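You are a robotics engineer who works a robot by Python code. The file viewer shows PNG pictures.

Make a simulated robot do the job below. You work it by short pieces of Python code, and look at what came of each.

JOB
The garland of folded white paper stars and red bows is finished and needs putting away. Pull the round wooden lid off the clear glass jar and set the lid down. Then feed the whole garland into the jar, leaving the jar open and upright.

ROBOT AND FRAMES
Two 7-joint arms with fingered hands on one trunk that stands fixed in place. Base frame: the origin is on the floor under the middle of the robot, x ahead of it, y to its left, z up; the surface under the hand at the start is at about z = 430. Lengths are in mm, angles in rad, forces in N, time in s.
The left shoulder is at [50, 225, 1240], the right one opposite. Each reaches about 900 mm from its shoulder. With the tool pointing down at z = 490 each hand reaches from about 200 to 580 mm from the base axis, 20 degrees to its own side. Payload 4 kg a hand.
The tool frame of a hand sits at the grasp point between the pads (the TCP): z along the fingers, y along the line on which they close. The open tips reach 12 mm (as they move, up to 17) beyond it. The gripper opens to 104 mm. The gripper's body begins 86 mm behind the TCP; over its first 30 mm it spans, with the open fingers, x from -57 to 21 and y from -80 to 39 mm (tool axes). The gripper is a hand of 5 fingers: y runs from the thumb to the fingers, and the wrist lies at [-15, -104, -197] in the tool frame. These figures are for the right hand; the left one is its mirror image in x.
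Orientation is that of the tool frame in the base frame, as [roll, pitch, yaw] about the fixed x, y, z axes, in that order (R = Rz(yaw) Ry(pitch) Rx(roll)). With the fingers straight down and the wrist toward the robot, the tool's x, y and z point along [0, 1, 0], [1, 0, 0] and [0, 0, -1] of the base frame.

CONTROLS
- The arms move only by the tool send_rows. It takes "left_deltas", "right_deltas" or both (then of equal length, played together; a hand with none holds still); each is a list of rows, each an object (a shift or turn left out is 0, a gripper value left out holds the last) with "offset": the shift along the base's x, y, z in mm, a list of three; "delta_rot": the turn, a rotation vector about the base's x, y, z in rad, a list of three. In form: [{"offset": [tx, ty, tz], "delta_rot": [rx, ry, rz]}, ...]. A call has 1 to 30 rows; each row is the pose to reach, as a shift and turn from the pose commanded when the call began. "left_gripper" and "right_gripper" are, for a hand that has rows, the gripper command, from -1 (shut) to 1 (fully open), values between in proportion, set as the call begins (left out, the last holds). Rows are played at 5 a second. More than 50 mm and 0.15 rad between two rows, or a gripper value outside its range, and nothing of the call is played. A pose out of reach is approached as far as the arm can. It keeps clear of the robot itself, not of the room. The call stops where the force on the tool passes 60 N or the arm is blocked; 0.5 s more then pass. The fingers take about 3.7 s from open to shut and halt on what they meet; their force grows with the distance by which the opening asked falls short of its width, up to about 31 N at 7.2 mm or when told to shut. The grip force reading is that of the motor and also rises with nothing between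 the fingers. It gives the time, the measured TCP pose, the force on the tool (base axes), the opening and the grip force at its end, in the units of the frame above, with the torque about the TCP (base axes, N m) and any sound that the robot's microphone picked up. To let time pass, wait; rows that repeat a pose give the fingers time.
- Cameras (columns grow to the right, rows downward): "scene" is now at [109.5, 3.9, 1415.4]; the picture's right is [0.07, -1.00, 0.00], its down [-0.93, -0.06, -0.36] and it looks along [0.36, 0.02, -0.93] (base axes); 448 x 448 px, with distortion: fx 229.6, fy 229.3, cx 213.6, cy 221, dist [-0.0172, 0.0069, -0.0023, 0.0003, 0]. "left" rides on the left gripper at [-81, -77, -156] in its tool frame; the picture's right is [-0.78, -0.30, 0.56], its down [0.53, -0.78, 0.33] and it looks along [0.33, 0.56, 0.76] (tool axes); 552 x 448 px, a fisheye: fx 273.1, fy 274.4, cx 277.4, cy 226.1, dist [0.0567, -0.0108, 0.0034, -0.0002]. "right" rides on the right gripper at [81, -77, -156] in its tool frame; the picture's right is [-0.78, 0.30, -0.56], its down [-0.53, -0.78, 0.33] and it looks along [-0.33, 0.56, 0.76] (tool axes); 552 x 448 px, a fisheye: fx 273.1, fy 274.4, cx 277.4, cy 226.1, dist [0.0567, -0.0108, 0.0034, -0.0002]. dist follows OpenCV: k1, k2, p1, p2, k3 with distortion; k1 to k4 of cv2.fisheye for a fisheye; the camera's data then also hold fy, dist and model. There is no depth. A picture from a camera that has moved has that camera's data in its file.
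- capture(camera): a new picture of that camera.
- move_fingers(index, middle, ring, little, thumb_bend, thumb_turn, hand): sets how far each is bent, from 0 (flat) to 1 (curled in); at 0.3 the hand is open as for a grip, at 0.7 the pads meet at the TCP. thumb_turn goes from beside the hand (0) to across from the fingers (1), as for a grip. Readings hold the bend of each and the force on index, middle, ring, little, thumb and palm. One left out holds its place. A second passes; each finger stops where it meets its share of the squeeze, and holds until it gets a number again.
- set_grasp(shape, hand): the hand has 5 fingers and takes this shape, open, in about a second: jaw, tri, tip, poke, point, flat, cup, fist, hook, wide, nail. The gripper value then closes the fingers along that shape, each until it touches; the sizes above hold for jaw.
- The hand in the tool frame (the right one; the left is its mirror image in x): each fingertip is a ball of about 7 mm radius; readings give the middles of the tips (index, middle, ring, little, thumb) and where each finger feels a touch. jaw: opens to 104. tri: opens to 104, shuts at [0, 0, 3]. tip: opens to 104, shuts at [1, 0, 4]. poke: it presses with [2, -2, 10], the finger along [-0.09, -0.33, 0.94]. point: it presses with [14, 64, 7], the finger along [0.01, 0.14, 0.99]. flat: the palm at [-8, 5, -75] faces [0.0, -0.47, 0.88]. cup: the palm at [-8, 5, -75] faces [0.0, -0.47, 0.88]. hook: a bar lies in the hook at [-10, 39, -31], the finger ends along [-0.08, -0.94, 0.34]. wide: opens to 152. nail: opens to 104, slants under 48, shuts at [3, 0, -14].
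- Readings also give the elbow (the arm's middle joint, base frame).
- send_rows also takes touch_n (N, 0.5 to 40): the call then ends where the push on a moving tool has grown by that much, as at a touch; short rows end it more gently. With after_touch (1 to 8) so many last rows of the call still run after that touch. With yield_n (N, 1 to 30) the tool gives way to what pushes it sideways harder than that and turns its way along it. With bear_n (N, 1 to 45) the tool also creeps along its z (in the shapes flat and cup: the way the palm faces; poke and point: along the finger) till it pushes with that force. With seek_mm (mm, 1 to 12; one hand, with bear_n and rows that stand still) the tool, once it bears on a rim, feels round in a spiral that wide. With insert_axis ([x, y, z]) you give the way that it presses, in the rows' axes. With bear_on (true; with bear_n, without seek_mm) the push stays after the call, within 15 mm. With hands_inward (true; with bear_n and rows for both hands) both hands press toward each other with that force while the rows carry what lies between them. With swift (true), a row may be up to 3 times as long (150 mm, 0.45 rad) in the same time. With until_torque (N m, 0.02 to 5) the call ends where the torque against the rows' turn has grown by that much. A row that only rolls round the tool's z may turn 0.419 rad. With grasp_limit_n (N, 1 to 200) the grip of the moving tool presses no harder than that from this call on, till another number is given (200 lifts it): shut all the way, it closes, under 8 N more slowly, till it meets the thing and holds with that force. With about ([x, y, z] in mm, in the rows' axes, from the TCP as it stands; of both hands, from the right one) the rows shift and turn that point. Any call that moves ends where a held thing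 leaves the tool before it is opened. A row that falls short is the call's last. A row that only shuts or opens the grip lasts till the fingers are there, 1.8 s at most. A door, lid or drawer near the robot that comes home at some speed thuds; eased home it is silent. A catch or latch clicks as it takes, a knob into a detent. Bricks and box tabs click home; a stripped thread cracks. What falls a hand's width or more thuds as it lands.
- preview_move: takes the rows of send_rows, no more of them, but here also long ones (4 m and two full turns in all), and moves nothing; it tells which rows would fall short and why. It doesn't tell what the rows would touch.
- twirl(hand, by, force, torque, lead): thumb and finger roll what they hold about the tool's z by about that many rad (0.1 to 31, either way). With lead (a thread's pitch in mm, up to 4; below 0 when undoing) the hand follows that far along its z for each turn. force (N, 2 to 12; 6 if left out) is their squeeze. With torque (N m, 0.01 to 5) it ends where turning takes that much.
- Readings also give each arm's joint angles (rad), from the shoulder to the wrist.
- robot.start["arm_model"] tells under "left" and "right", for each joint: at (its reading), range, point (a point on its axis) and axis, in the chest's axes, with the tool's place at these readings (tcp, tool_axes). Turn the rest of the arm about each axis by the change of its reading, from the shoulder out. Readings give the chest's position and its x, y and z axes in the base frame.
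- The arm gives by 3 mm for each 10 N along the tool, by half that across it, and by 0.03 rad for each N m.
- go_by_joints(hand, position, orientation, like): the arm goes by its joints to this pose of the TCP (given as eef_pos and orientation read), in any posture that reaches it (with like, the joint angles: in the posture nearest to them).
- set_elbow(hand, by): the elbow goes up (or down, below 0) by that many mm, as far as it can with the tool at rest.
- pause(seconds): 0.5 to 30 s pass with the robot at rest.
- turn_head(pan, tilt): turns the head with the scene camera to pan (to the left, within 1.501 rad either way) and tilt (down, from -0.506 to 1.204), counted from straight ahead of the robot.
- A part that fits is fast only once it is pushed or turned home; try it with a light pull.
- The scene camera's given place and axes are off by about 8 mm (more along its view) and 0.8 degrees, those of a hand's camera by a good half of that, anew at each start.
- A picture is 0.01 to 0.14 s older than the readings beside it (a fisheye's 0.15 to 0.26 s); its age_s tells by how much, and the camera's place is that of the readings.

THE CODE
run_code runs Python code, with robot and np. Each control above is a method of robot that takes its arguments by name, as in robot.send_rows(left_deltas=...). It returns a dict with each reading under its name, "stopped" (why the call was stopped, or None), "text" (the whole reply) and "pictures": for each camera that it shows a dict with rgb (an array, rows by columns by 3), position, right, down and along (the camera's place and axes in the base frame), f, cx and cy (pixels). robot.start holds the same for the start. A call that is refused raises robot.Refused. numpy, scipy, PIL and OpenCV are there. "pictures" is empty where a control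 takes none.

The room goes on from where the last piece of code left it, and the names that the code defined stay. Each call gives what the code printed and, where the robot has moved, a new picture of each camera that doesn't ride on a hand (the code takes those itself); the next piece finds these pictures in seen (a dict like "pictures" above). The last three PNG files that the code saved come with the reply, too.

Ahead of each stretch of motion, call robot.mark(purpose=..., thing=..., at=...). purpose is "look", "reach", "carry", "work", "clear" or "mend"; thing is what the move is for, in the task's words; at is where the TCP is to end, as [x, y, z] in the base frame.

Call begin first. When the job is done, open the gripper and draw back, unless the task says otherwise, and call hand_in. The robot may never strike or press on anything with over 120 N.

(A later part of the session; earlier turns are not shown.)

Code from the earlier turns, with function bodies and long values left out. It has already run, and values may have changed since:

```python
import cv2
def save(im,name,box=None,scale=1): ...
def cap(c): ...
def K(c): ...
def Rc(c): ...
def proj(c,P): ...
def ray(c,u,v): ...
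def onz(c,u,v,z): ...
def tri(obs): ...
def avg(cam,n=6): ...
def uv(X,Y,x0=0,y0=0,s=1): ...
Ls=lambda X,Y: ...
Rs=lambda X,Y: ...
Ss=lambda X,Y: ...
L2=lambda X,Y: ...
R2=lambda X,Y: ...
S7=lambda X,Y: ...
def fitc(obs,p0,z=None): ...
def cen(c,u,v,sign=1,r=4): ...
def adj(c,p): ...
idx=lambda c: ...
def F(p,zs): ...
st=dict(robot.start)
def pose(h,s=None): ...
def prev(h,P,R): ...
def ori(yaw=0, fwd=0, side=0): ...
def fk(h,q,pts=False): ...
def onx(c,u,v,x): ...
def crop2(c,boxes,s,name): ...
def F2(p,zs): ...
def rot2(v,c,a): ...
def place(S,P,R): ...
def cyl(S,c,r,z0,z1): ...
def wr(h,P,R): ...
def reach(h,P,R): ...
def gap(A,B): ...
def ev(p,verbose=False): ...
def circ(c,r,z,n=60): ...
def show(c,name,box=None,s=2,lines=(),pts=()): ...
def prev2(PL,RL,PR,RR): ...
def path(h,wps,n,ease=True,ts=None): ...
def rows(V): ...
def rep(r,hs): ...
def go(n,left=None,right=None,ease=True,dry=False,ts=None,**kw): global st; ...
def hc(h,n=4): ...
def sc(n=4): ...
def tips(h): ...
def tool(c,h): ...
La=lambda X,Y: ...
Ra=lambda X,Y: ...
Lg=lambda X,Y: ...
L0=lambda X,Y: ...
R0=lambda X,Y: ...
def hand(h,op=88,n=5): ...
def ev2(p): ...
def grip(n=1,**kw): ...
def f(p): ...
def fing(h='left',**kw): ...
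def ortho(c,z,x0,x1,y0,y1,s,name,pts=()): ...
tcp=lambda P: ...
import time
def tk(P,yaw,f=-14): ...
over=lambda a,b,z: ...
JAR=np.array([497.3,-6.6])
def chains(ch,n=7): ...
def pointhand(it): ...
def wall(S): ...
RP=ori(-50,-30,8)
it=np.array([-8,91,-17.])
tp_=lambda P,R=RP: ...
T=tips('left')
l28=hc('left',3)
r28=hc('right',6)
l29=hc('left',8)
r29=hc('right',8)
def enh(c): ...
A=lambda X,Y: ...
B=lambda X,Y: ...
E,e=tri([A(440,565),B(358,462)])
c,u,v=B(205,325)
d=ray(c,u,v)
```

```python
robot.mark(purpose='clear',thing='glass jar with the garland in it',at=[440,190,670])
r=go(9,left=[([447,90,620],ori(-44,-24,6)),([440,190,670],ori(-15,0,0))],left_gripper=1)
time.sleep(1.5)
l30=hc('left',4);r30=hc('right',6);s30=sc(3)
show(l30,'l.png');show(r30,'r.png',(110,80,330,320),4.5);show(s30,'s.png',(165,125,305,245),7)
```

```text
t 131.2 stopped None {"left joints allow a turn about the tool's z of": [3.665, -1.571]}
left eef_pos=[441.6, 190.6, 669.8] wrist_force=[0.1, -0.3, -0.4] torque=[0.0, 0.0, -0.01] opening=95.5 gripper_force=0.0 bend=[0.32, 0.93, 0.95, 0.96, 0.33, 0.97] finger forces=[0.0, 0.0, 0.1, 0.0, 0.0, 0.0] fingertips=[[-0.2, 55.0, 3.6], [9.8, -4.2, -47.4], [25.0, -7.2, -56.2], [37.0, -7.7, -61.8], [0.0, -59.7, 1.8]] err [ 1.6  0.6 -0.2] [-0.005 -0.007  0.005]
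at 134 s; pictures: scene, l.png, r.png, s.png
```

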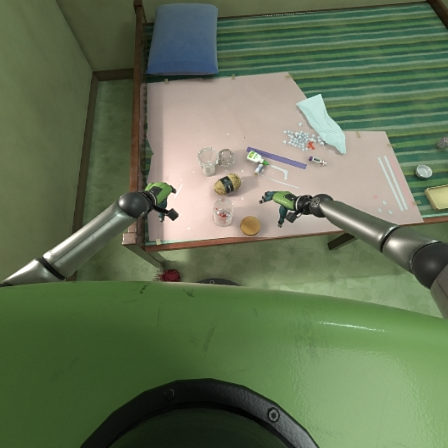

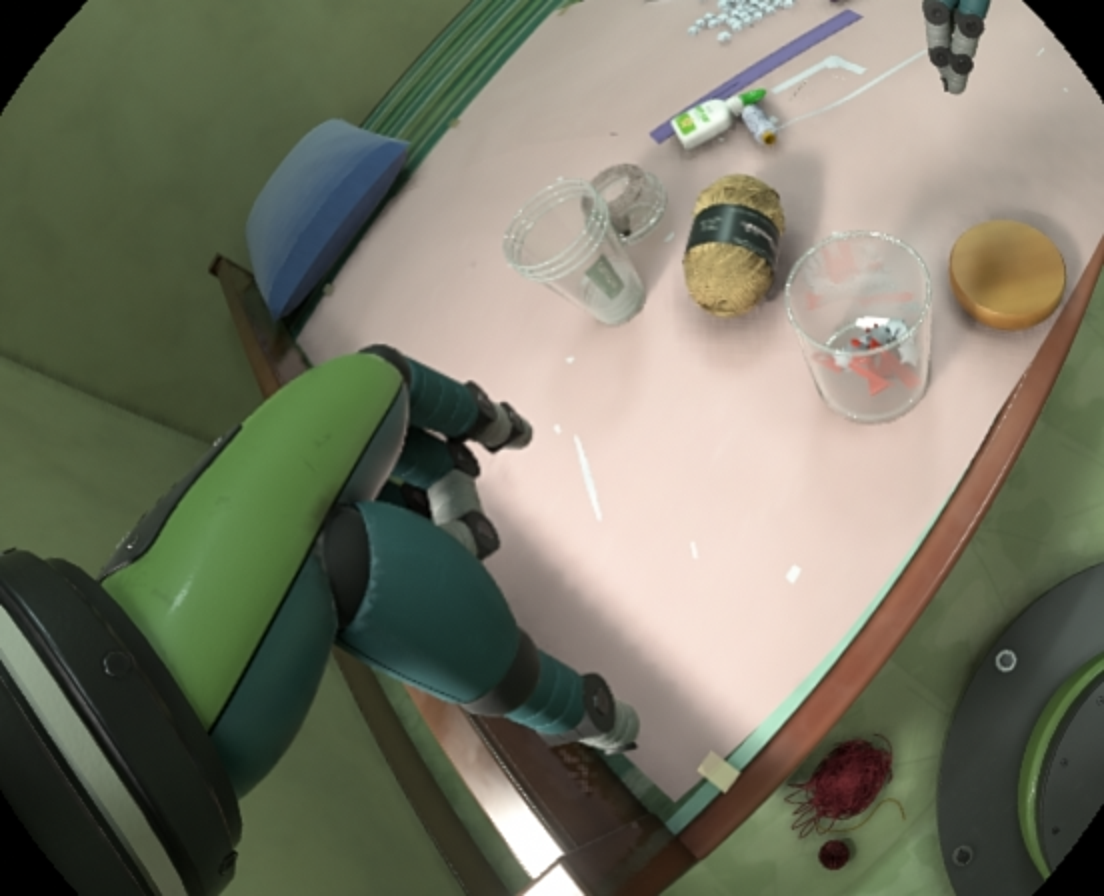

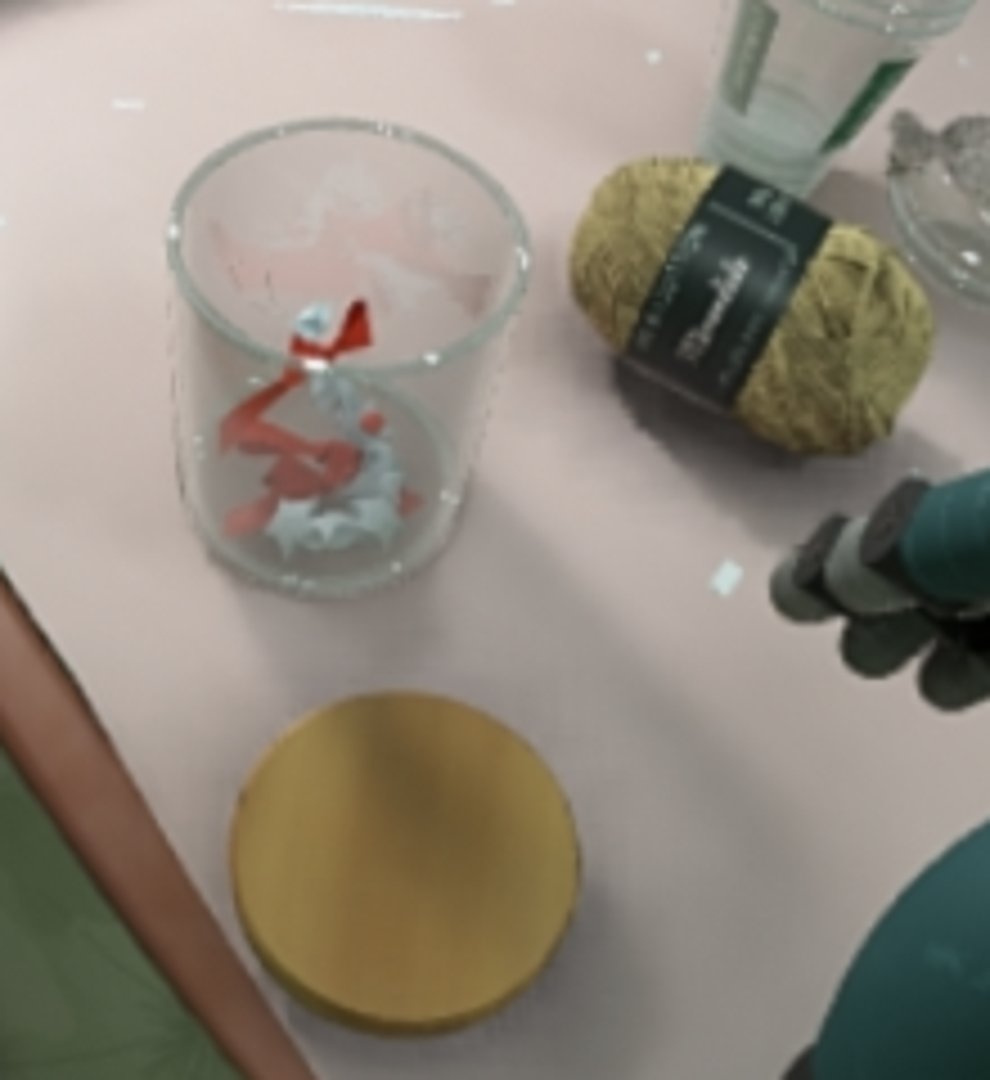

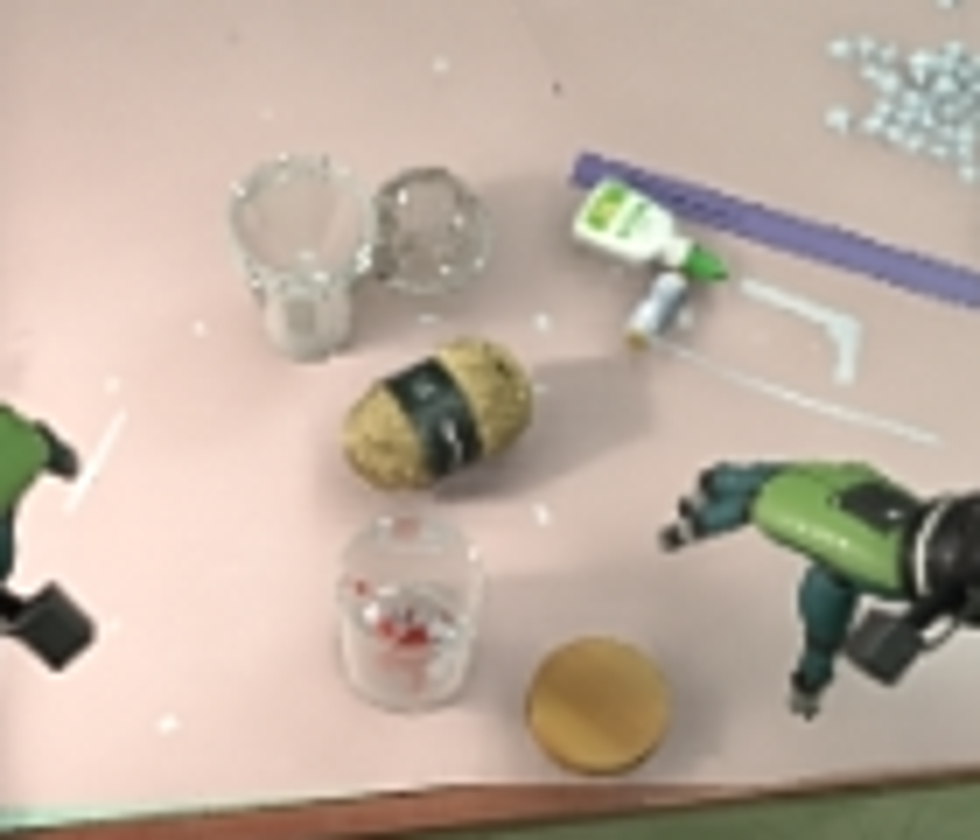

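Request:
hand_in()

```text
Handed in.
```

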